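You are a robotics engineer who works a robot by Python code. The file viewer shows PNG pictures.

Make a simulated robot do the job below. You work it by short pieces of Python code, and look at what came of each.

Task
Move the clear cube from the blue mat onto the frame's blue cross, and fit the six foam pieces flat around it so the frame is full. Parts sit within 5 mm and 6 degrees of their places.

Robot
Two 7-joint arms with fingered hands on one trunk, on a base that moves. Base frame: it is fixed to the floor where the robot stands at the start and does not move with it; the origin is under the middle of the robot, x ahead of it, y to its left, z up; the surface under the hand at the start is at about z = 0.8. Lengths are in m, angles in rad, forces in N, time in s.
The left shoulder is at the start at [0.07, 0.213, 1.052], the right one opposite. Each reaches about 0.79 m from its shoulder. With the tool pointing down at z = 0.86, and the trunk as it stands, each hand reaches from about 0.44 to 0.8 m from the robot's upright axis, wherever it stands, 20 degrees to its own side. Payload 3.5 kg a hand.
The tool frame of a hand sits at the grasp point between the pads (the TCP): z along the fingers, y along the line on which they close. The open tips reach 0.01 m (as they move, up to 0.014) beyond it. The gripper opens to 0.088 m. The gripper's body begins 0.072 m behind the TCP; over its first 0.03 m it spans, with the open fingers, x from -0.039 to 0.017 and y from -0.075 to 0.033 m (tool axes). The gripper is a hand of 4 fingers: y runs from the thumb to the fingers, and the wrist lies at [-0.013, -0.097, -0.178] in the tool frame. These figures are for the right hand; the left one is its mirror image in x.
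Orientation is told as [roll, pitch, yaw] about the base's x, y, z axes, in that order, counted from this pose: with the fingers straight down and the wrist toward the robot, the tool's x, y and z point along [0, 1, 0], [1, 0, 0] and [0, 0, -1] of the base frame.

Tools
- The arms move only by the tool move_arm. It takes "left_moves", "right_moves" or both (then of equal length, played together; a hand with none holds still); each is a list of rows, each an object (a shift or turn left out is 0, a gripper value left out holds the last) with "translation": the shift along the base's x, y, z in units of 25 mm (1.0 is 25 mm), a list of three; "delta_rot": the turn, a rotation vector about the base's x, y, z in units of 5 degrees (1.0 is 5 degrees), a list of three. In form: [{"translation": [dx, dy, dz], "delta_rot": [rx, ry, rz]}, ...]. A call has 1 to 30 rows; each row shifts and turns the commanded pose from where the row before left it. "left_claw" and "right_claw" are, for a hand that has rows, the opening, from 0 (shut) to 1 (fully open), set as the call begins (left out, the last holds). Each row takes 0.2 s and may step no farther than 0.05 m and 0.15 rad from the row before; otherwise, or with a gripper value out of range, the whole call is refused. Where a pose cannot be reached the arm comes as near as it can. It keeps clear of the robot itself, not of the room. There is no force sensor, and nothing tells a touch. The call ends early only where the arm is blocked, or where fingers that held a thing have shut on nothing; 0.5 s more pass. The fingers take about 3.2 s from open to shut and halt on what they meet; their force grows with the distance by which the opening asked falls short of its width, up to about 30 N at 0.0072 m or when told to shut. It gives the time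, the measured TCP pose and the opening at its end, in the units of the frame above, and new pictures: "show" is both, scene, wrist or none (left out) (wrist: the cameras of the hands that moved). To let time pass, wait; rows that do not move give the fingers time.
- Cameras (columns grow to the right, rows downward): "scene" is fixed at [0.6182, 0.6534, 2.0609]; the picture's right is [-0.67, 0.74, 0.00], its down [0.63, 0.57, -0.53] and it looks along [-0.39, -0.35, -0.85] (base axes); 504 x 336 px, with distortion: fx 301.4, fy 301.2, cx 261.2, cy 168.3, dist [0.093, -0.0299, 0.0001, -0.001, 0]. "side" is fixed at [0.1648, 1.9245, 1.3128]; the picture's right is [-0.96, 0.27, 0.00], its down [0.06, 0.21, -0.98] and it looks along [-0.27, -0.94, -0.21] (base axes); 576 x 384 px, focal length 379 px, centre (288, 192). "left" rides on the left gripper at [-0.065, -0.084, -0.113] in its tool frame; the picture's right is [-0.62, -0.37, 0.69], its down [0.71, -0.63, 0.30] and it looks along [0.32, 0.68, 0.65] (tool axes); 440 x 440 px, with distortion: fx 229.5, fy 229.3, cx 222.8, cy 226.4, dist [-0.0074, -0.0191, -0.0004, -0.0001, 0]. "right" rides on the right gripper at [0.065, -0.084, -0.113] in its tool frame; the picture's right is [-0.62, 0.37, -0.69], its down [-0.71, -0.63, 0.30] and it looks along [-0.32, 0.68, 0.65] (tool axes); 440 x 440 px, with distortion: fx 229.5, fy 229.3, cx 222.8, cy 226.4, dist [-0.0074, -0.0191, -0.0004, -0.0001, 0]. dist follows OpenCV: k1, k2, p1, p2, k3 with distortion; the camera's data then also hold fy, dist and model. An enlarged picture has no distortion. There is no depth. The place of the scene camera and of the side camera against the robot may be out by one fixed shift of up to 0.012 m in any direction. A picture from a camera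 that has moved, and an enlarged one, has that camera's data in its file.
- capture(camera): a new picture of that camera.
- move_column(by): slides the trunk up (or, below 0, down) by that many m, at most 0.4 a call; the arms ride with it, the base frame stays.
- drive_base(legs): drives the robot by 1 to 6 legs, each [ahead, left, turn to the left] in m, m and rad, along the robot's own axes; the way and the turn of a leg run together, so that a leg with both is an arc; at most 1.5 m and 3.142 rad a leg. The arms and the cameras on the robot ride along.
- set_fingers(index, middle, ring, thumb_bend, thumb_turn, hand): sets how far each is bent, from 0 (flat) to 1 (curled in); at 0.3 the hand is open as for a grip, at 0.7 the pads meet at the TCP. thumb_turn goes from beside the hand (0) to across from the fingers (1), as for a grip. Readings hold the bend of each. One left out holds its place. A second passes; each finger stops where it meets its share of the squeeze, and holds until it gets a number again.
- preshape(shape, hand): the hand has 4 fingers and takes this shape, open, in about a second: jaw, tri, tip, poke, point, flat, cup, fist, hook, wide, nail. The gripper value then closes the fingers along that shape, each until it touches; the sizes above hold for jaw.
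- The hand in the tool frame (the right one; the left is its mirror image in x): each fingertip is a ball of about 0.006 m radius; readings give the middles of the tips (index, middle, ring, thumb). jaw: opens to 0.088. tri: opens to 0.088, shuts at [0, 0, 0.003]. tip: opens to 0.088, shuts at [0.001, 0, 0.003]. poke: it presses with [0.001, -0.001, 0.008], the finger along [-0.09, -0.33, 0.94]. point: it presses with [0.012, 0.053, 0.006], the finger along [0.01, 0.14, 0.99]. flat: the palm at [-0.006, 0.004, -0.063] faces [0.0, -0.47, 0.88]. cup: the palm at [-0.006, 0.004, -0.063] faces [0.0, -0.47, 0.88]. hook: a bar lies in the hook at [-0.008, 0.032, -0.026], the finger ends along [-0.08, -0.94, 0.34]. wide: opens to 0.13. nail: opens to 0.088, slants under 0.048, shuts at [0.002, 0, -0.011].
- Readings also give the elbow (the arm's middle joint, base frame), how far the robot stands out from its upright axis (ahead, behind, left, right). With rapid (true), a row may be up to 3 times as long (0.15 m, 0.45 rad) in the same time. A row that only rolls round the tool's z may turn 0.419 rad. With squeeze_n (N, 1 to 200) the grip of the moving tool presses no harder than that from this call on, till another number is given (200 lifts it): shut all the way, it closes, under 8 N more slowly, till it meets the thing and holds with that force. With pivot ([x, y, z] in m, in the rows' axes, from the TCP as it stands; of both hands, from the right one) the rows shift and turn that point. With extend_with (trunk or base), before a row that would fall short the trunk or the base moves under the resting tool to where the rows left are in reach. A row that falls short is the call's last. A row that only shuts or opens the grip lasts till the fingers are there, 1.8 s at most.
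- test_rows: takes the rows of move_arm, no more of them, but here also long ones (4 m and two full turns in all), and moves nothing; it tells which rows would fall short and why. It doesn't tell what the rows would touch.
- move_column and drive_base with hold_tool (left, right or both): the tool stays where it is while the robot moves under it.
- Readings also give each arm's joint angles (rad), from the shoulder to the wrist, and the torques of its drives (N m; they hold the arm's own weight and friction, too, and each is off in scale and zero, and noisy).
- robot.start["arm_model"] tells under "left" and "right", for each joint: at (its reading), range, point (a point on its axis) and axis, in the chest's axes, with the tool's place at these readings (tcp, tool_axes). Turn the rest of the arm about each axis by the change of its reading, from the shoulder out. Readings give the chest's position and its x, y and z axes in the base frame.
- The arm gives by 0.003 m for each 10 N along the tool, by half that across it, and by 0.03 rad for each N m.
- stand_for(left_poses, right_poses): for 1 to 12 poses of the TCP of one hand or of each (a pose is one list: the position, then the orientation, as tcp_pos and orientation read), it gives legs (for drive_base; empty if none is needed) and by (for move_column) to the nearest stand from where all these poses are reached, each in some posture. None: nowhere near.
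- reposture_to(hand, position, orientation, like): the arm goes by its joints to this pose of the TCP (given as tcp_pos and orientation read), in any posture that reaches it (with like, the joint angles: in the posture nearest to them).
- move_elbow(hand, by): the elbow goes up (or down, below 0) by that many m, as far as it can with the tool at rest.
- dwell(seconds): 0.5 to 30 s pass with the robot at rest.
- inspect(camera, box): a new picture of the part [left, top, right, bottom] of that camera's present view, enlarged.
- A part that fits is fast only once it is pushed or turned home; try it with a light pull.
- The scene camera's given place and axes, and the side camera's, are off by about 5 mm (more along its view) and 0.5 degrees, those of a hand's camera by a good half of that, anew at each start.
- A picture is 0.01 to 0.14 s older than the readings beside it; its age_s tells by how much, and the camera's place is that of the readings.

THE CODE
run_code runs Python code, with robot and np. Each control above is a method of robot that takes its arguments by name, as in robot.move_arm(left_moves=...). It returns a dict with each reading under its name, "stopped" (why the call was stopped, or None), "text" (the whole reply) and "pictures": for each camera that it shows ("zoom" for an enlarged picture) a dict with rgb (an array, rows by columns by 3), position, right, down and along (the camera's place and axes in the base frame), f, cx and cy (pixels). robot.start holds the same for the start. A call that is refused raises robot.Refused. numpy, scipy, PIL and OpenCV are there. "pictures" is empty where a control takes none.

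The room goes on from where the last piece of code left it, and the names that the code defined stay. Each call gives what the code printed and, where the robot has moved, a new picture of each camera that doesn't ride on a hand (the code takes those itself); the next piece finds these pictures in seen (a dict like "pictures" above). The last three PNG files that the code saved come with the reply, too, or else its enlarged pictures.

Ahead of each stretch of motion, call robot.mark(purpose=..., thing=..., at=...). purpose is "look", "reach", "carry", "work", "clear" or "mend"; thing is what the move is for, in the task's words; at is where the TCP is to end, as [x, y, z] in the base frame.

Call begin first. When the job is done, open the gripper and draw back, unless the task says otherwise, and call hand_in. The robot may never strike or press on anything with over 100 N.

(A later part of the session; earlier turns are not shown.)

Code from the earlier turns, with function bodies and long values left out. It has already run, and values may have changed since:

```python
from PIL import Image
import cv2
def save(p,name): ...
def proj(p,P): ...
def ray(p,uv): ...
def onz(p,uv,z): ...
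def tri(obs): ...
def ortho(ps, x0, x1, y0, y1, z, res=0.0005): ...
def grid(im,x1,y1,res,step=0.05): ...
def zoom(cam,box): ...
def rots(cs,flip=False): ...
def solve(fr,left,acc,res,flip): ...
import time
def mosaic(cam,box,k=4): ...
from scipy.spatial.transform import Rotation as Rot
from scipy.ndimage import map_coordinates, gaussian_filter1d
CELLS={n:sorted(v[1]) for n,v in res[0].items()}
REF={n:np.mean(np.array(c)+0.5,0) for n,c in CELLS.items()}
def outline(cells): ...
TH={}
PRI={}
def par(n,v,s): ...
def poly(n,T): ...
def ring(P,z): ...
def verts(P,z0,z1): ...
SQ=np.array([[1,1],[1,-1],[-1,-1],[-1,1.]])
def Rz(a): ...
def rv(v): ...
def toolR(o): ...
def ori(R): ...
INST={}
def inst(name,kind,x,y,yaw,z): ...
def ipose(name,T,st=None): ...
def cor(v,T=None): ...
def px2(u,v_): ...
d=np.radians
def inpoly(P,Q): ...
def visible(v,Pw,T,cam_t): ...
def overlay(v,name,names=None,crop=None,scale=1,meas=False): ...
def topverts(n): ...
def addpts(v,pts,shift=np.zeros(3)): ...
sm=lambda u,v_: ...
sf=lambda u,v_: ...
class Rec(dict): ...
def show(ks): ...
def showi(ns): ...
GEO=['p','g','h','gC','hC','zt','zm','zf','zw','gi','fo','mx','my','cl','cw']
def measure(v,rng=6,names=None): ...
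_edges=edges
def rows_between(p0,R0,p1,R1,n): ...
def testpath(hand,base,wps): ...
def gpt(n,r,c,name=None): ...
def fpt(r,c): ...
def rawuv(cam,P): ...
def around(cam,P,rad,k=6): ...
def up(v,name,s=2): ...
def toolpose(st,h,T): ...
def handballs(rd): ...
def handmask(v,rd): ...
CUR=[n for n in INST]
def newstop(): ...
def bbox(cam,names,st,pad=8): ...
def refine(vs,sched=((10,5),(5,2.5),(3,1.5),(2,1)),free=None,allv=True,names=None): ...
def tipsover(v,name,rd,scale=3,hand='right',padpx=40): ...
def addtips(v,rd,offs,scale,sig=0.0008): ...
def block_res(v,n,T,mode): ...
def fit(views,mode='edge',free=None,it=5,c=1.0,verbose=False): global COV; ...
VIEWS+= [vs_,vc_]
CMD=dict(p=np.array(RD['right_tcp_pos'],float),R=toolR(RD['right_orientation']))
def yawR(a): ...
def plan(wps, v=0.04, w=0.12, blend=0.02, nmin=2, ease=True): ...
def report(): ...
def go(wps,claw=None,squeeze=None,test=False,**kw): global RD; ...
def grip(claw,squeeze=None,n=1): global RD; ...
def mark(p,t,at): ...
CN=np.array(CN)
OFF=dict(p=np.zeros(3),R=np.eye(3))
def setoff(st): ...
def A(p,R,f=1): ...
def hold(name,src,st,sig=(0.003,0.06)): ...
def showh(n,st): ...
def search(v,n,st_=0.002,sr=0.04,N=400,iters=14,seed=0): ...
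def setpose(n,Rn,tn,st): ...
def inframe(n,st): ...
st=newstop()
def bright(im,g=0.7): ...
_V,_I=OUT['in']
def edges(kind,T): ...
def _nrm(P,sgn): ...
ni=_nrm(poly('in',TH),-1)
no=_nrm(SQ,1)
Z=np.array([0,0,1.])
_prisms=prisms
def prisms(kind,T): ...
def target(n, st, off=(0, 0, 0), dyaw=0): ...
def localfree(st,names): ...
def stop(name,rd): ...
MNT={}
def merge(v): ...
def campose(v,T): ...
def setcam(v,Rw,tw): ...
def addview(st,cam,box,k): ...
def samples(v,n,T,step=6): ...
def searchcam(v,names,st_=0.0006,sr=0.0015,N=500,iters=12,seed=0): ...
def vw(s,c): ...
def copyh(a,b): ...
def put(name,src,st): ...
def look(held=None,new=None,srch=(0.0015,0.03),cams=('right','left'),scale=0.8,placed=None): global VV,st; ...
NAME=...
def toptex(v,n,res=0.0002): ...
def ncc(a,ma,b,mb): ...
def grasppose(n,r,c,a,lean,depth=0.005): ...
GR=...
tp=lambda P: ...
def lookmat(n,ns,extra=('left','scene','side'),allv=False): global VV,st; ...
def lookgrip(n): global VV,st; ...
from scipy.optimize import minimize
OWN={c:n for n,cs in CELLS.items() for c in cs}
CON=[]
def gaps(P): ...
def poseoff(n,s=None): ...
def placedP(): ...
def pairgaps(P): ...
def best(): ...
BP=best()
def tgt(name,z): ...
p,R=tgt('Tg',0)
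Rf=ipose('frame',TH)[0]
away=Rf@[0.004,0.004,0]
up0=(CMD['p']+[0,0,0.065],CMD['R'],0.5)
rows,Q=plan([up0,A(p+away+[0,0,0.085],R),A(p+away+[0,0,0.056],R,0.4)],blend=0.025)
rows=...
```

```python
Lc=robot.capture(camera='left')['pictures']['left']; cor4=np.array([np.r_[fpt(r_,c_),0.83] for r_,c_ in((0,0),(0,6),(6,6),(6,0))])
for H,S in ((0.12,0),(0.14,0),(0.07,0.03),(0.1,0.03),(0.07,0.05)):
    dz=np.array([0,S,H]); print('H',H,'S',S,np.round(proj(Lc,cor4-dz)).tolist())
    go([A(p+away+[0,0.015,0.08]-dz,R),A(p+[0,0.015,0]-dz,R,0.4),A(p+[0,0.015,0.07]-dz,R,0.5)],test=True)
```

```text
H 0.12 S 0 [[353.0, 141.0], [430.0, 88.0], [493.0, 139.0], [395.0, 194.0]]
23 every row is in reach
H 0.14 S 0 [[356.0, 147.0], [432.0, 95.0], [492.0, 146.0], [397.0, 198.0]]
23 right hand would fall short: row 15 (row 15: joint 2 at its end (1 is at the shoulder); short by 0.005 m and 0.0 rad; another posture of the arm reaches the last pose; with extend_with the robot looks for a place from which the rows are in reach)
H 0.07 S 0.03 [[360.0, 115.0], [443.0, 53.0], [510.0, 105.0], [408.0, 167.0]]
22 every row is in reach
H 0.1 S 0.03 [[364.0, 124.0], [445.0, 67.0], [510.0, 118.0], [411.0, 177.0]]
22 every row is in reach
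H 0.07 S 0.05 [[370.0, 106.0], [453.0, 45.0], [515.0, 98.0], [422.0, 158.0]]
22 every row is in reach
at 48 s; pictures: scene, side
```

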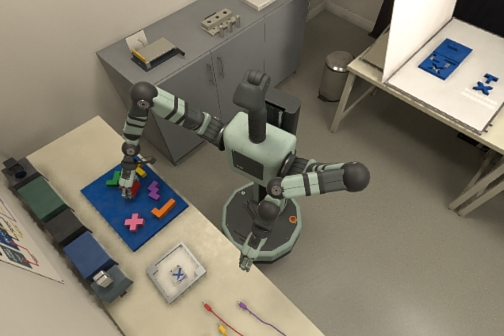

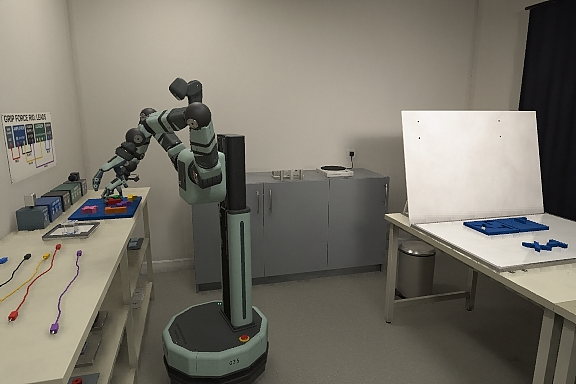

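```python
dz=np.array([0,0.04,0.07]); okk=True
for grp in ('YWL','XF'):
    cp,cR=CMD['p'],CMD['R']; rows=[]; W_=[(p-dz,R),(p+[0,0,0.06]-dz,R)]
    for n in grp:
        a,b=grasppose(n,*GR[n]); r_,c_,ya,le=GR[n]; Rp=yawR(ya-5)@rv([0,d(le),0]); q=np.r_[fpt(r_,c_),0.832]
        W_+=[(a-dz,b),(q+[0,0,0.06]-dz,Rp),(q-dz,Rp)]
    for a,b in W_:
        rows+=rows_between(cp,cR,a,b,2); cp,cR=a,b
    tx=robot.test_rows(right_moves=rows)['text'].split('\n')[0]; print(tx); okk&='every row' in tx
assert okk
RD=robot.move_column(by=0.07); CMD['p']=CMD['p']+[0,0,0.07]; report()
st=newstop(); hold('Tg2','Tg',st); copyh('Tg','Tg2'); v=addview(st,'right',bbox('right',['Tg2'],st,25),3.5); v['inst']=['Tg2']
print(search(v,'Tg2',0.0015,0.06)); refine([v],((3,1.5),(2,1)),free=localfree(st,['Tg2']),allv=False); showh('Tg2',st); overlay(v,'a.png')
```

```text
every row is in reach
every row is in reach
t 49.5 stopped None tcp [0.5188, -0.1849, 0.9078] [-7.73  0.06 29.11] err mm [-0.4 -2.9  1. ] deg [ 0.4   0.25 -0.23] w 0.0737
  tips [[0.0072, 0.0442, 0.0046], [-0.0066, 0.0402, 0.0032], [-0.0207, -0.0055, -0.0539], [-0.0001, -0.0403, 0.0034]] q [2.704, 0.492, -0.833, 2.124, -0.586, 0.002, -1.161] tq [9.69, -8.58, 0.05, -2.07, -0.8, 0.16, 0.09] chest z 1.121
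0.6448085767798722
s11 right Tg2:113/0.33
Tg2 world [ 0.5267 -0.1974  0.887 ] [ 0.86 -0.27 28.77] | in tool [-11.97   0.85  23.15] [ 8.64 -0.18 -0.28] sd [0.21 0.34 0.54 0.49 0.46 0.19]
at 49 s; pictures: scene, side, a.png
```

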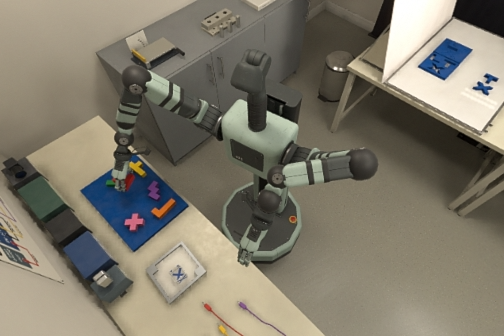

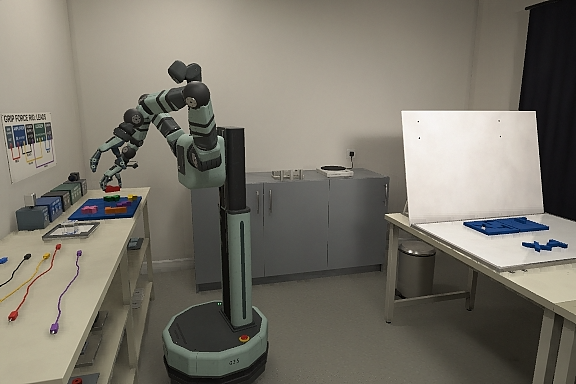

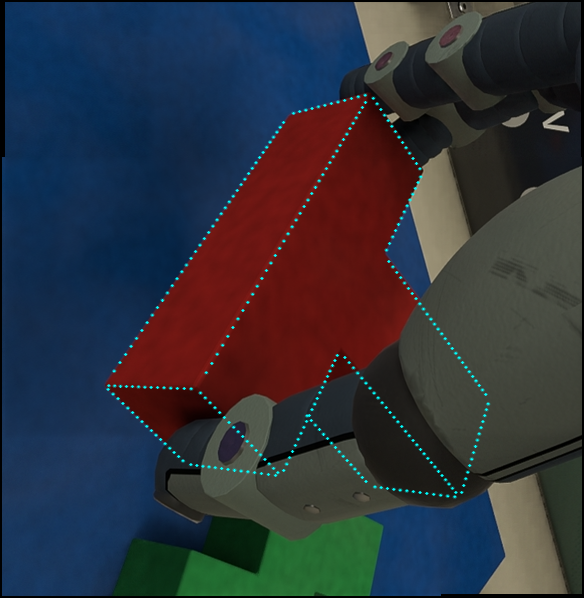

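```python
p,R=tgt('Tg2',0); old=RD
RD=robot.drive_base(legs=[[0.008,0.039,0.0]])
dp=np.mean([np.array(RD[k])-old[k] for k in('right_tcp_pos','left_tcp_pos','chest position')],0); dp[2]=0
dyaw=np.mean([RD[h+'_orientation'][2]-old[h+'_orientation'][2] for h in('left','right')]); print(dp,dyaw,RD['robot x, y, heading'])
CMD['p']=CMD['p']+np.r_[(np.array(RD['right_tcp_pos'])-old['right_tcp_pos'])[:2],0]; CMD['R']=Rz(dyaw)@CMD['R']; report()
away=Rf@[0.006,0.006,0]
go([A(p+away+[0,0,0.075],R),A(p+away+[0,0,0.017],R,0.3)],blend=0.02)
look('Tg2','Th1',(0.001,0.04),cams=('right','left','scene'))
```

```text
[-0.00083333  0.04203333  0.        ] -0.0005000000000000004 [0.0391, 0.2024, 0.213]
t 51.0 stopped None tcp [0.5176, -0.1425, 0.9088] [-7.79  0.   29.05] err mm [-0.4 -2.9  2. ] deg [ 0.38  0.17 -0.26] w 0.0737
  tips [[0.0072, 0.0442, 0.0046], [-0.0066, 0.0402, 0.0032], [-0.0207, -0.0055, -0.0539], [-0.0001, -0.0403, 0.0034]] q [2.705, 0.49, -0.833, 2.126, -0.586, 0.002, -1.161] tq [9.6, -7.6, 0.0, -2.38, -0.8, 0.23, -0.01] chest z 1.121
t 55.7 stopped None tcp [0.6663, 0.2858, 0.8505] [-8.37  0.23 -5.21] err mm [-0.7 -4.7  2.9] deg [ 0.27 -0.02 -0.43] w 0.0737
  tips [[0.0072, 0.0442, 0.0046], [-0.0066, 0.0402, 0.0032], [-0.0207, -0.0055, -0.0539], [-0.0001, -0.0403, 0.0034]] q [1.915, -0.316, 0.482, 1.052, 0.853, -0.206, 0.154] tq [19.65, 1.57, 1.67, -3.77, 0.24, 0.58, 0.07] chest z 1.1216
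s12 right frame:196/0.39
s12 left frame:76/0.28
s12 scene frame:120/0.44
score 0.55
s12 right frame:196/0.38 Th1:107/0.24
Th1 off its place: mm [ 7.31  3.2  16.99] deg [ 0.66 -0.19 -0.31]
s12 right Th1:104/0.36 Cp:154/1.34 frame:197/0.42
s12 left Th1:51/1.00 Cp:318/0.30 frame:76/0.20
s12 scene Th1:18/0.15 frame:120/0.44
Th1 world [0.6646 0.2713 0.8283] [ 0.55  0.34 -5.51] | in tool [-11.78   0.58  22.82] [ 8.93  0.21 -0.27] sd [0.13 0.2  0.3  0.38 0.31 0.16]
Th1 off its place: mm [ 6.91  3.52 17.6 ] deg [ 0.55  0.34 -0.45]
s12rightn0=-0.70±0.06  s12rightn1=0.83±0.09  s12rightn2=-0.38±0.12  s12rightn3=-0.84±0.92  s12rightn4=-0.13±1.05  s12rightn5=-1.00±0.93
OFF [ 1.53  4.19 -1.58] [-0.25  0.08  0.42]
at 56 s; pictures: scene, side, a.png, b.png, c.png
```

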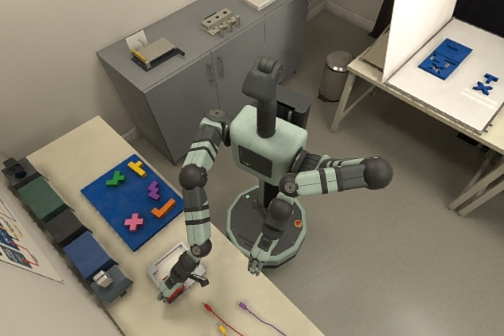

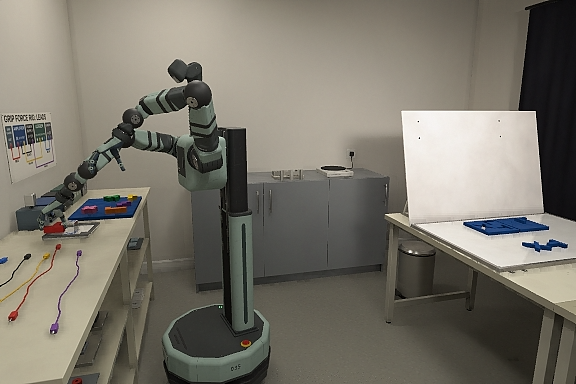

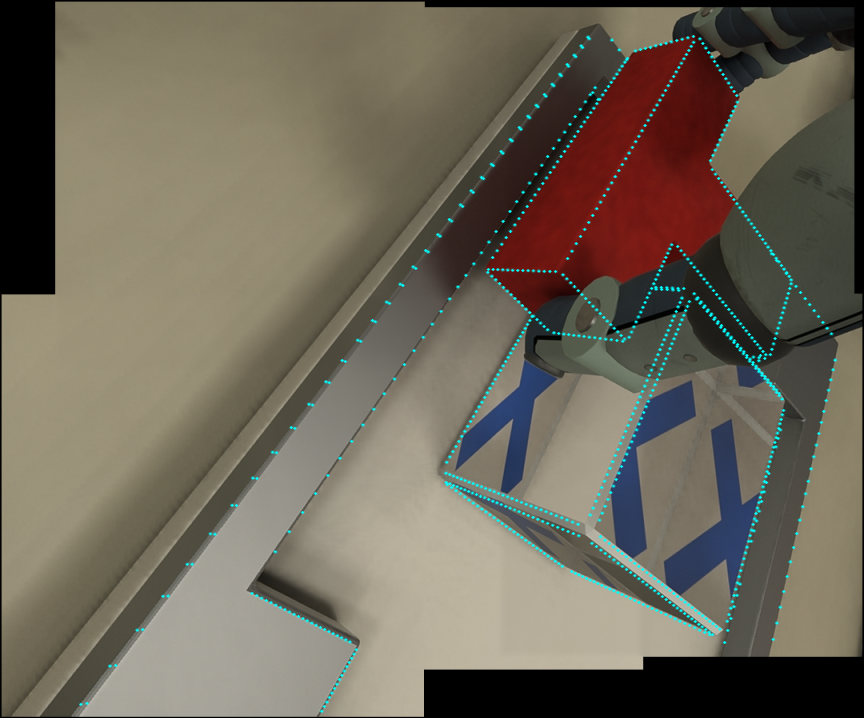

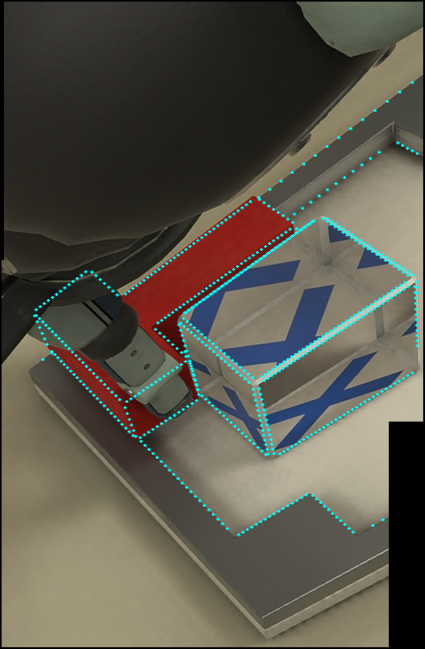

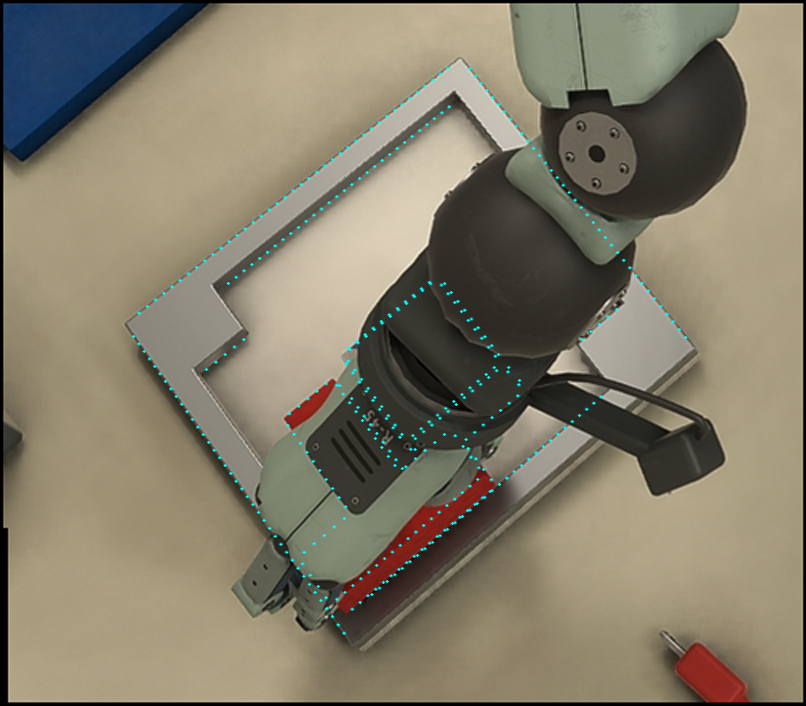

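```python
def patches(v,pts,name,half=45,scale=4,names=None,cols=3):
    c=cor(v); S=[samples(v,n,TH,4) for n in (names or v['inst'])]; out=[]
    for P in pts:
        u=proj(c,P); M=np.float32([[scale,0,-(u[0]-half-0.5)*scale-0.5],[0,scale,-(u[1]-half-0.5)*scale-0.5]])
        im=cv2.warpAffine(v['rgb'],M,(2*half*scale,)*2,flags=cv2.INTER_CUBIC); im=bright(im,0.75)
        for n,s in zip(names or v['inst'],S):
            if s is None: continue
            for e in np.unique(s[0]):
                q=s[2][s[0]==e]
                for a,b in zip(q[:-1],q[1:]):
                    L_=np.linalg.norm(b-a)
                    if L_>45: continue
                    for t in np.arange(0,1,max(5/L_,0.01)):
                        w=(a+(b-a)*t-u+half)*scale; cv2.circle(im,(int(w[0]),int(w[1])),1,(0,255,255),-1)
        out.append(im)
    while len(out)%cols: out.append(out[0]*0)
    Image.fromarray(np.vstack([np.hstack(out[i:i+cols]) for i in range(0,len(out),cols)])).save(name)
F3=lambda r,c,z:np.r_[fpt(r,c),TH['zf']+z]
patches(VV[0],[F3(5,0,.009),F3(5,1,.009),F3(3.5,-0.5,.009),F3(4,1,.047),F3(4,1,0),F3(4,3,.047),F3(1,6,.009),F3(-.2,-.3,.009),F3(2.7,-.15,.017)],'a.png')
patches(vw('s7','right'),[F3(5,0,.009),F3(5,1,.009),F3(6,1,.009),F3(6.5,-.5,.009),F3(4,1,0.047),F3(4,1,0),F3(0,0,.009),F3(5,6,.009),F3(6.5,1.5,.009)],'b.png')
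```

```text
at 56 s; pictures: a.png, b.png
```

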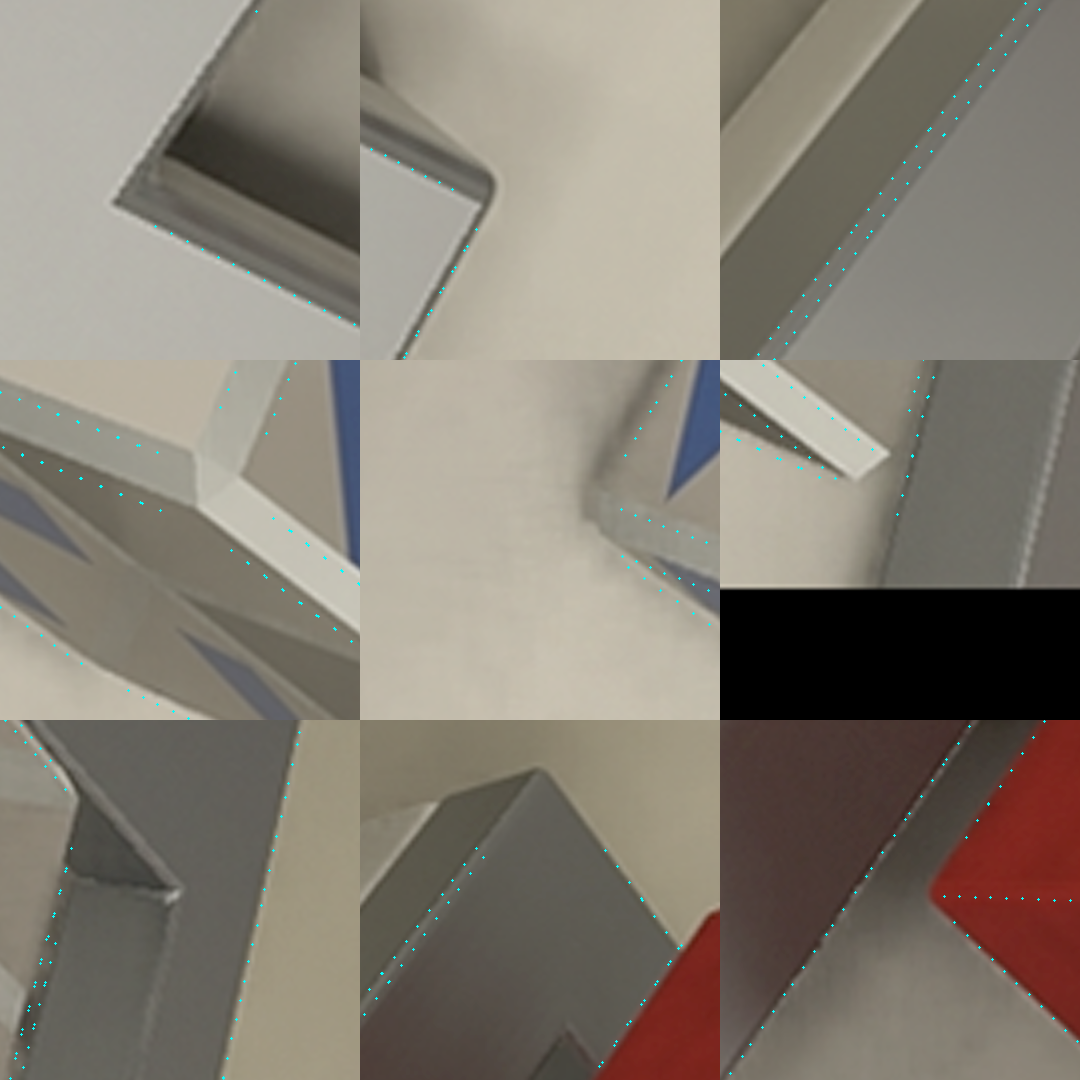

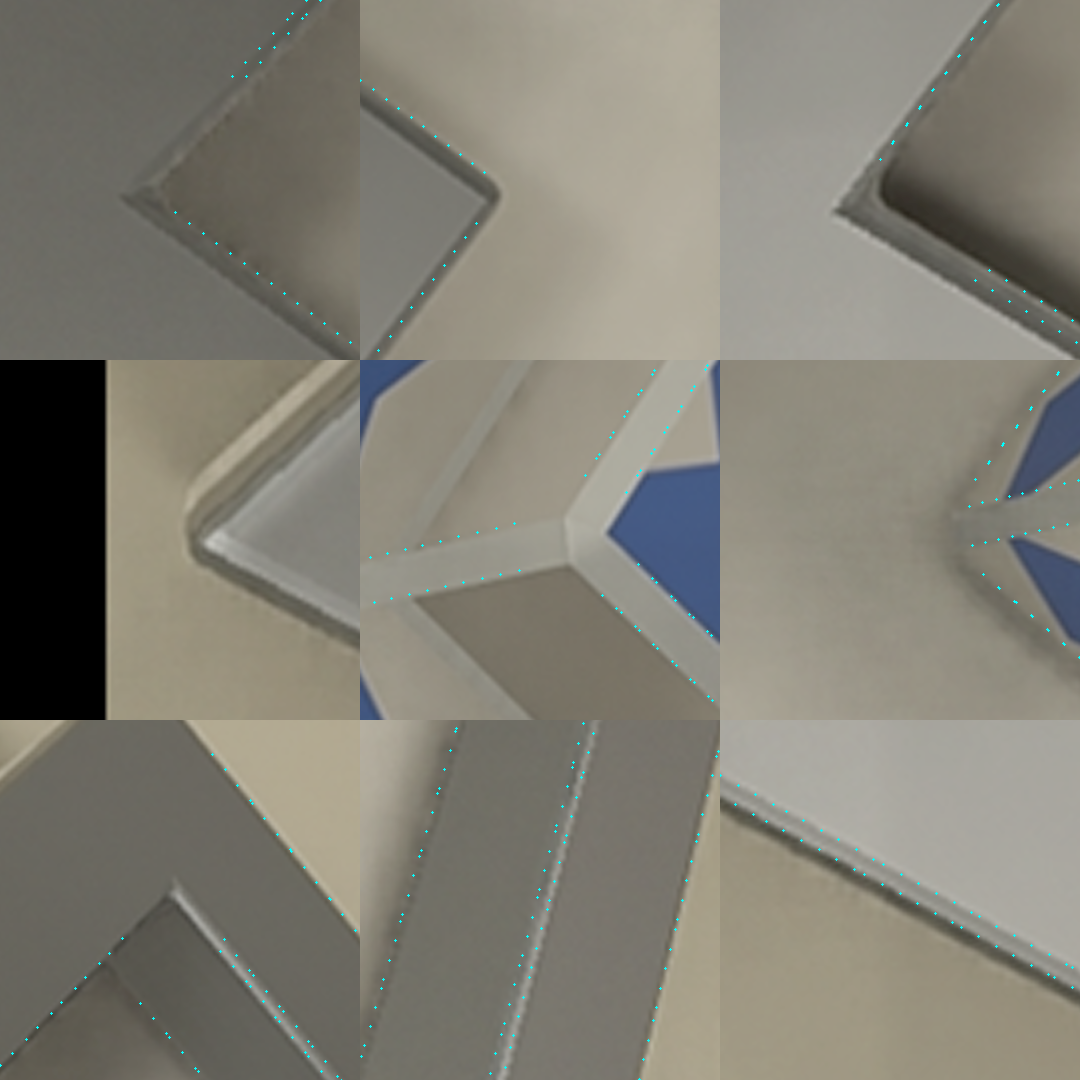

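```python
ANG=np.radians(np.arange(0,91,15.)); _edgesC=edges
def edges(kind,T):
    if kind!='frame': return _edgesC(kind,T)
    E=_edges(kind,T); P=poly('in',T); fb=T['fb']; L=[]
    for a in ANG:
        i=fb*(1-np.sin(a)); z=T['zw']-fb*(1-np.cos(a)); L+=[ring(P+_I*i,z),ring(SQ*(T['fo']-i),z)]
    return np.concatenate(L+[ring(P,T['zf']+T['zb']),E[-12:]+[T['cx'],T['cy'],0]])
NN=np.r_[ni,no]; nv=lambda n,a:n*np.sin(a)+Z*np.cos(a)
FN=np.array([(nv(n,max(a-d(7.5),0)),nv(n,min(a+d(7.5),np.pi/2))) for a in ANG for n in NN]+[(n,-Z) for n in ni]+[(Z,-Z)]*12)
FO=np.array([nv(n,a) for a in ANG for n in NN]+list(ni)+list(_nrm(_edges('frame',TH)[-12:,0,:2],1))); NF=len(ANG)*12
def prisms(kind,T):
    if kind=='frame': return [(SQ*T['fo'],T['zf'],T['zw']-T['fb'],poly('in',T)),(SQ*(T['fo']-T['fb']),T['zf'],T['zw'],poly('in',T)+_I*T['fb'])]
    return _prisms(kind,T)
def samples(v,n,T,step=6):
    kind=INST[n]['kind']; c=cor(v,T); R,t=ipose(n,T,v['st']); E=edges(kind,T)@R.T+t; use=np.ones(len(E),bool)
    D=(c['position']-E.mean(1))@R; D/=np.linalg.norm(D,axis=1,keepdims=True)
    if kind=='frame': q=np.einsum('ijk,ik->ij',FN,D); use=(q.max(1)>np.where(np.arange(len(E))>=NF,0.15,0))&(q.min(1)<np.where(np.arange(len(E))>=NF-12,-0.02,0))
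    if kind=='C': q=np.einsum('ijk,ik->ij',CN,D); use=(q.max(1)>0.12)&~((q[:,1]>0)&(q[:,1]*0.00175*v['f']/np.linalg.norm(c['position']-t)<1.8))
    ei=[];ss=[]; h,w=v['rgb'].shape[:2]
    for i in np.nonzero(use)[0]:
        e=E[i]
        if ((e-c['position'])@c['along']).min()<0.02: continue
        uv=proj(c,e); Lp=np.linalg.norm(uv[1]-uv[0])
        if Lp<12: continue
        k=int(np.clip((Lp-8)/step,1,60)); m=max(5/Lp,0.04)
        s=np.linspace(m,1-m,k) if k>1 else np.array([0.5]); ei+=[i]*k; ss+=list(s)
    if not ei: return None
    ei=np.array(ei);ss=np.array(ss); Pw=E[ei,0]+ss[:,None]*(E[ei,1]-E[ei,0]); uv=proj(c,Pw)
    ok=(uv[:,0]>8)&(uv[:,0]<w-8)&(uv[:,1]>8)&(uv[:,1]<h-8)
    if 'ok' not in v: v['ok']=cv2.erode(v['valid'].astype(np.uint8),np.ones((15,15),np.uint8))>0
    ok[ok]=v['ok'][uv[ok,1].astype(int),uv[ok,0].astype(int)]
    if 'mask' in v: ok[ok]=~v['mask'][uv[ok,1].astype(int),uv[ok,0].astype(int)]
    if not ok.any(): return None
    w_=v if kind!='C' else {**v,'inst':[m for m in v['inst'] if m!=n]}
    ok[ok]=visible(w_,Pw[ok],T,c['position'])
    if not ok.any(): return None
    ei,ss,uv,Pw=ei[ok],ss[ok],uv[ok],Pw[ok]
    tg=proj(c,E[ei,1])-proj(c,E[ei,0]); tg/=np.linalg.norm(tg,axis=1,keepdims=True)
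    if kind=='frame':
        o=proj(c,Pw+0.001*FO[ei]@R.T)-uv; tg*=np.sign(-tg[:,1]*o[:,0]+tg[:,0]*o[:,1])[:,None]
    return ei,ss,uv,tg,Pw
def measure(v,rng=6,names=None):
    if 'imf' not in v: v['imf']=cv2.GaussianBlur(v['rgb'],(0,0),0.7)
    v.setdefault('m',{})
    for n in names or v['inst']:
        v['m'].pop(n,None)
        if n in v.get('skip',()) or n not in v['inst']: continue
        s=samples(v,n,TH)
        if s is None: continue
        ei,ss,uv,tg,Pw=s; nr=np.c_[-tg[:,1],tg[:,0]]; kind=INST[n]['kind']
        a=np.arange(-rng-3,rng+3.01,0.25); b=np.arange(-2.5,2.6,1)
        Q=(uv[:,None,None]+a[None,:,None,None]*nr[:,None,None]+b[None,None,:,None]*tg[:,None,None]-0.5)
        pr=np.stack([map_coordinates(v['imf'][...,ch],[Q[...,1],Q[...,0]],order=1,mode='nearest',output=float) for ch in range(3)],-1).mean(2)
        Gd=gaussian_filter1d(pr,2.5,axis=1,order=1)*4; G=np.linalg.norm(Gd,axis=2)
        if kind=='frame': G=np.maximum(Gd.sum(2)/3**.5,0)
        loc=(G>=np.roll(G,1,1))&(G>=np.roll(G,-1,1))&(np.abs(a)<=rng)
        sc=np.where(loc,G*np.exp(-0.5*(a/(rng*0.9))**2),0); j=sc.argmax(1); i=np.arange(len(j)); j=np.clip(j,1,len(a)-2)
        g0,g1,g2=G[i,j-1],G[i,j],G[i,j+1]; off=a[j]+0.25*0.5*(g0-g2)/np.minimum(g0-2*g1+g2,-1e-9)
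        ok=(sc.max(1)>0)&(g1>(5 if kind=='frame' else 3.0))
        if ok.sum()<3: continue
        ei=ei[ok]; cnt=np.bincount(ei)[ei]
        w=np.clip(g1[ok]/10,0.2,1)*np.minimum(1,4/cnt)
        if kind=='frame': w*=np.where((ei>=NF)&(ei<NF+8),0.4,1)
        if kind=='C': w*=1 if v['cam']=='right' else 0.6 if v['cam']=='left' else 0.15
        v['m'][n]=(ei,w,(uv+off[:,None]*nr)[ok])
TH['fb']=0.0008; PRI['fb']=(0.0008,0.0001); PRI['cx']=(0,0.00005); PRI['cy']=(0,0.00005); PRI['p']=(0.024,0.00002)
for v in VIEWS:
    for n in ('Ch','Ch2','Ch3','Cp','Th1'): v.get('m',{}).pop(n,None)
    v['inst']=[n for n in v['inst']]; v['skip']=list(v.get('skip',[]))+['Ch','Ch2','Ch3']
fv=[v for v in VIEWS if 'frame' in v.get('m',{})]
t0=time.time(); refine(fv,((7,3),(4,1.5),(2.5,1)),names=['frame']); show(GEO+['fb','zb']); print(time.time()-t0)
keep={k:TH[k] for k in('Cpx','Cpy','Cpa')}
for v in fv:
    if 'Cp' in v['inst']:
        TH.update(keep)
        if samples(v,'Cp',TH) is None: continue
        if v['cam'] in MNT: search(v,'Cp',0.0005,0.01)
        for rng in (3,2,2): measure(v,rng,['Cp']); fit([v],free=lambda k:k in keep,it=3)
        print(v['st'],v['cam'],np.round(poseoff('Cp'),2),np.round(np.median(np.abs(block_res(v,'Cp',TH,'edge'))),2))
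```

```text
s0 scene X0:70/0.06 T0:77/0.09 L0:85/0.17 W0:65/0.06 Y0:62/0.16 F0:64/0.07 mat:199/0.14 frame:150/0.68
s0 side X0:52/0.28 T0:39/0.17 L0:68/0.09 W0:36/0.23 Y0:28/0.13 F0:44/0.18 mat:155/0.36 frame:167/0.11
s0 left X0:218/0.31 T0:119/0.20 L0:130/0.13 mat:98/0.12 frame:292/0.06
s1 right X0:101/0.11 T0:113/0.12 L0:104/0.10 mat:96/0.17 frame:279/0.11
s1 left frame:322/0.10
s4 right frame:186/0.17
s4 left frame:100/0.10
s4 scene frame:46/0.92
s4 side frame:136/0.10
s5 right frame:221/0.24
s5 left frame:74/0.05
s6 right frame:202/0.12
s6 left frame:79/0.07
s7 right frame:243/0.40
s7 left frame:61/0.06
s8 left frame:226/0.11
s8 scene frame:142/0.95
s8 side frame:116/0.11
s12 right frame:122/0.21
s12 left frame:79/0.11
s12 scene frame:92/0.85
p=24.00±0.02  g=0.54±0.02  h=23.44±0.06  gC=0.49±0.04  hC=46.92±0.10  zt=800.67±0.58  zm=817.56±0.49  zf=810.77±0.50  zw=819.48±0.49  gi=-0.55±0.06  fo=83.97±0.09  mx=139.54±0.12  my=199.47±0.17  cl=24.85±0.08  cw=4.21±0.04  fb=0.77±0.10  zb=-0.13±0.12
6.353675842285156
s7 right [ 0.48 -0.29 -0.27] 0.12
s7 left [ 0.3  -0.43 -0.36] 0.08
s8 left [ 0.34 -0.32 -0.38] 0.08
s8 scene [ 0.17 -0.15 -0.32] 0.21
s8 side [ 0.24  0.44 -0.4 ] 0.09
s12 right [ 0.85 -0.1  -0.38] 0.15
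s12 left [ 0.42 -0.42 -0.33] 0.16
at 56 s; pictures: none, as the robot has not moved
```

```python
_meas=measure
def measure(v,rng=6,names=None):
    _meas(v,rng,names)
    if v['cam']=='scene' and 'frame' in v['m']:
        ei,w,uv=v['m']['frame']; k=ei>=NF
        if k.sum()>2: v['m']['frame']=(ei[k],w[k],uv[k])
        else: v['m'].pop('frame')
def quiet(f,*a,**k):
    import io,contextlib
    with contextlib.redirect_stdout(io.StringIO()): return f(*a,**k)
quiet(refine,fv,((4,2.5),(3,1.5)),names=['frame','Cp']); refine(fv,((2.5,1),),names=['frame','Cp']); show(GEO+['fb','zb']); inframe('Cp',st)
refine(VV[:1],((3,1.5),(2,1)),free=localfree(st,['Th1']),allv=False,names=['Th1']); inframe('Th1',st); showh('Th1',st)
refine(VV,((3,1.5),(2,1)),free=localfree(st,['Th1']),allv=False,names=['Th1']); inframe('Th1',st); showh('Th1',st)
patches(VV[0],[F3(5,0,.009),F3(5,1,.009),F3(3.5,-0.5,.009),F3(4,1,.047),F3(4,1,0),F3(4,3,.047),F3(1,6,.009),F3(-.2,-.3,.009),F3(2.7,-.15,.017)],'a.png')
```

```text
s0 scene X0:70/0.10 T0:77/0.08 L0:85/0.12 W0:65/0.06 Y0:62/0.17 F0:64/0.10 mat:199/0.15 frame:58/0.12
s0 side X0:52/0.26 T0:39/0.17 L0:68/0.10 W0:36/0.23 Y0:28/0.13 F0:44/0.16 mat:155/0.36 frame:166/0.11
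s0 left X0:218/0.29 T0:119/0.18 L0:130/0.12 mat:98/0.14 frame:291/0.07
s1 right X0:101/0.11 T0:113/0.12 L0:104/0.15 mat:96/0.16 frame:279/0.09
s1 left frame:323/0.11
s4 right frame:179/0.14
s4 left frame:104/0.11
s4 scene frame:5/0.37
s4 side frame:137/0.09
s5 right frame:216/0.21
s5 left frame:75/0.07
s6 right frame:193/0.09
s6 left frame:79/0.07
s7 right frame:216/0.25 Cp:202/0.17
s7 left frame:62/0.08 Cp:161/0.15
s8 left frame:225/0.10 Cp:247/0.11
s8 scene frame:29/0.16 Cp:30/0.43
s8 side frame:115/0.11 Cp:59/0.17
s12 right frame:121/0.17 Cp:250/0.15
s12 left frame:79/0.12 Cp:198/0.13
s12 scene frame:27/0.21
p=24.00±0.02  g=0.54±0.02  h=23.44±0.06  gC=0.49±0.04  hC=46.86±0.08  zt=800.75±0.58  zm=817.65±0.49  zf=810.77±0.49  zw=819.57±0.49  gi=-0.57±0.06  fo=83.89±0.09  mx=139.53±0.12  my=199.44±0.17  cl=24.85±0.07  cw=4.22±0.04  fb=0.77±0.10  zb=-0.10±0.11
Cp off its place: mm [ 0.49 -0.37  0.  ] deg [ 0.    0.   -0.36]
s12 right frame:121/0.16 Cp:250/0.15 Th1:128/0.23
Th1 off its place: mm [ 7.18  3.25 17.3 ] deg [ 0.7  -0.18 -0.33]
Th1 world [0.6647 0.2709 0.8281] [ 0.7  -0.18 -5.41] | in tool [-11.96   0.82  23.39] [ 9.02 -0.32 -0.27] sd [0.23 0.39 0.6  0.52 0.53 0.23]
s12 right frame:121/0.12 Cp:250/0.13 Th1:127/0.44
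s12 left frame:79/0.08 Cp:198/0.15 Th1:58/0.45
s12 scene frame:27/0.21 Th1:16/0.12
Th1 off its place: mm [ 6.68  3.71 18.08] deg [ 0.56  0.43 -0.47]
Th1 world [0.6642 0.2714 0.8288] [ 0.56  0.43 -5.54] | in tool [-11.69   0.33  22.63] [ 8.87  0.3  -0.33] sd [0.14 0.22 0.31 0.41 0.33 0.17]
at 56 s; pictures: a.png
```

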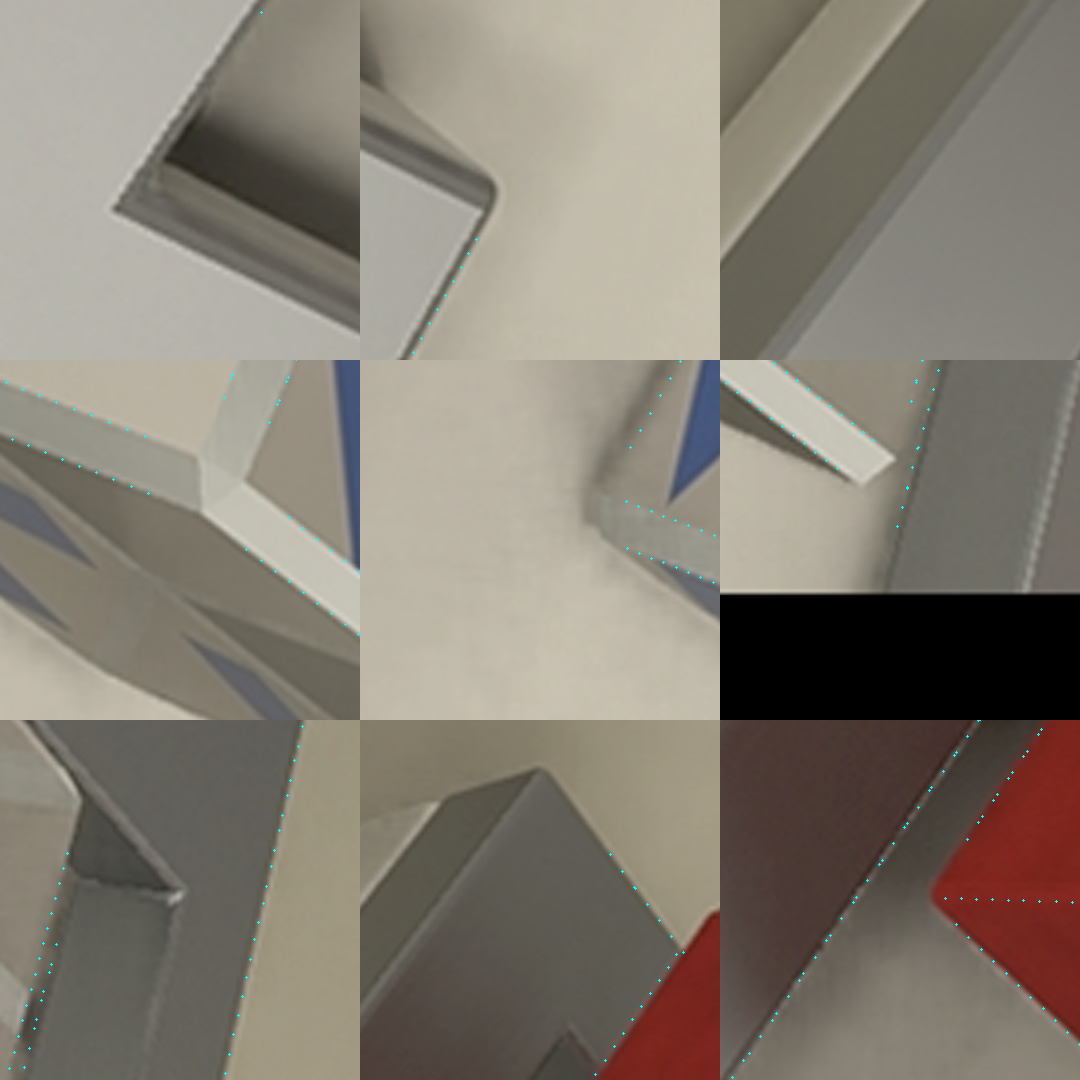

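```python
par('rf',0.0004,0.0005)
PN={}
for k in 'XTLWYF':
    P=poly(k,TH); n_=_nrm(P,1); conv=[np.dot(n_[i-1],np.r_[P[(i+1)%len(P)]-P[i],0])<0 for i in range(len(P))]
    PN[k]=(np.array([(n,Z) for n in n_]+[(n,-Z) for n in n_]+[(n_[i-1],n_[i]) for i in range(len(P))]),np.r_[np.ones(2*len(P)),conv])
def roundfix(v,n):
    kind=INST[n]['kind']
    if kind not in PN or n not in v['m']: return
    ei,w,uv=v['m'][n]; c=cor(v); R,t=ipose(n,TH,v['st']); E=(edges(kind,TH)@R.T+t)[ei]; N=PN[kind][0][ei]@R.T; e=E[:,1]-E[:,0]; e/=np.linalg.norm(e,axis=1,keepdims=True)
    ry=ray(c,uv); w0=E[:,0]-c['position']; b=(e*ry).sum(1); s=(b*(ry*w0).sum(1)-(e*w0).sum(1))/(1-b*b); P=E[:,0]+s[:,None]*e
    q=-np.einsum('ijk,ik->ij',N,ry); m=np.cross(e,ry); m/=np.linalg.norm(m,axis=1,keepdims=True); S=N.sum(1); m*=np.sign((m*S).sum(1))[:,None]
    m=np.where((q.min(1)>0.03)[:,None],S/2**.5,m)
    v.setdefault('k',{})[n]=(proj(c,P+1e-4*(m-S))-proj(c,P))/1e-4*PN[kind][1][ei][:,None]
_meas2=measure
def measure(v,rng=6,names=None):
    _meas2(v,rng,names)
    for n in names or v['inst']: roundfix(v,n)
def _block(v,n,T,mode):
    Rc,tc=campose(v,T); R,t=ipose(n,T,v['st']); E=edges(INST[n]['kind'],T)@(R.T@Rc)+(t-tc)@Rc
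    ei,w,uv=v['m'][n]; N=np.cross(E[ei,0],E[ei,1]); N/=np.linalg.norm(N[:,:2],axis=1,keepdims=True)
    if INST[n]['kind'] in PN: uv=uv-T['rf']*v['k'][n]
    return (N[:,0]*(uv[:,0]-v['cx'])+N[:,1]*(uv[:,1]-v['cy'])+N[:,2]*v['f'])
for v in VIEWS:
    for n in v.get('m',{}): roundfix(v,n)
fit(VIEWS,it=4); show(GEO+['rf'])
refine(VV,((3,1.5),(2,1)),names=['Th1']); show(GEO+['rf']); inframe('Th1',st); showh('Th1',st); inframe('Cp',st)
R_,t_=ipose('Th1',TH,st); P=poly('T',TH); pts=[R_@np.r_[P[i],z]+t_ for i in (0,1,2,7) for z in (0,TH['h'])]
v6=addview(st,'right',bbox('right',['Th1'],st,5),6); v6['inst']=['Th1']; VIEWS.pop()
patches(v6,pts,'a.png',cols=4,half=50,scale=3)
overlay(VV[1],'b.png',['Th1'],crop=[30,220,400,570],scale=3,meas=True)
```

```text
p=24.00±0.01  g=0.51±0.02  h=23.59±0.08  gC=0.49±0.04  hC=46.87±0.08  zt=800.66±0.58  zm=817.52±0.48  zf=810.68±0.49  zw=819.46±0.49  gi=-0.57±0.06  fo=83.91±0.09  mx=139.56±0.12  my=199.45±0.16  cl=24.85±0.07  cw=4.22±0.04  rf=0.24±0.09
s12 right frame:121/0.15 Cp:250/0.13 Th1:120/0.22
s12 left frame:79/0.10 Cp:198/0.16 Th1:86/0.12
s12 scene frame:27/0.20 Th1:17/0.06
p=24.00±0.01  g=0.51±0.02  h=23.58±0.08  gC=0.49±0.04  hC=46.87±0.08  zt=800.66±0.58  zm=817.53±0.48  zf=810.67±0.49  zw=819.46±0.49  gi=-0.58±0.06  fo=83.91±0.09  mx=139.55±0.12  my=199.44±0.16  cl=24.85±0.07  cw=4.22±0.04  rf=0.24±0.09
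Th1 off its place: mm [ 6.71  3.67 18.61] deg [-1.26  0.18 -0.64]
Th1 world [0.6643 0.2713 0.8293] [-1.26  0.18 -5.71] | in tool [-11.9    0.4   22.22] [ 7.06  0.08 -0.54] sd [0.44 0.41 0.53 0.24 0.32 0.15]
Cp off its place: mm [ 0.49 -0.37  0.  ] deg [ 0.    0.   -0.35]
at 56 s; pictures: a.png, b.png
```

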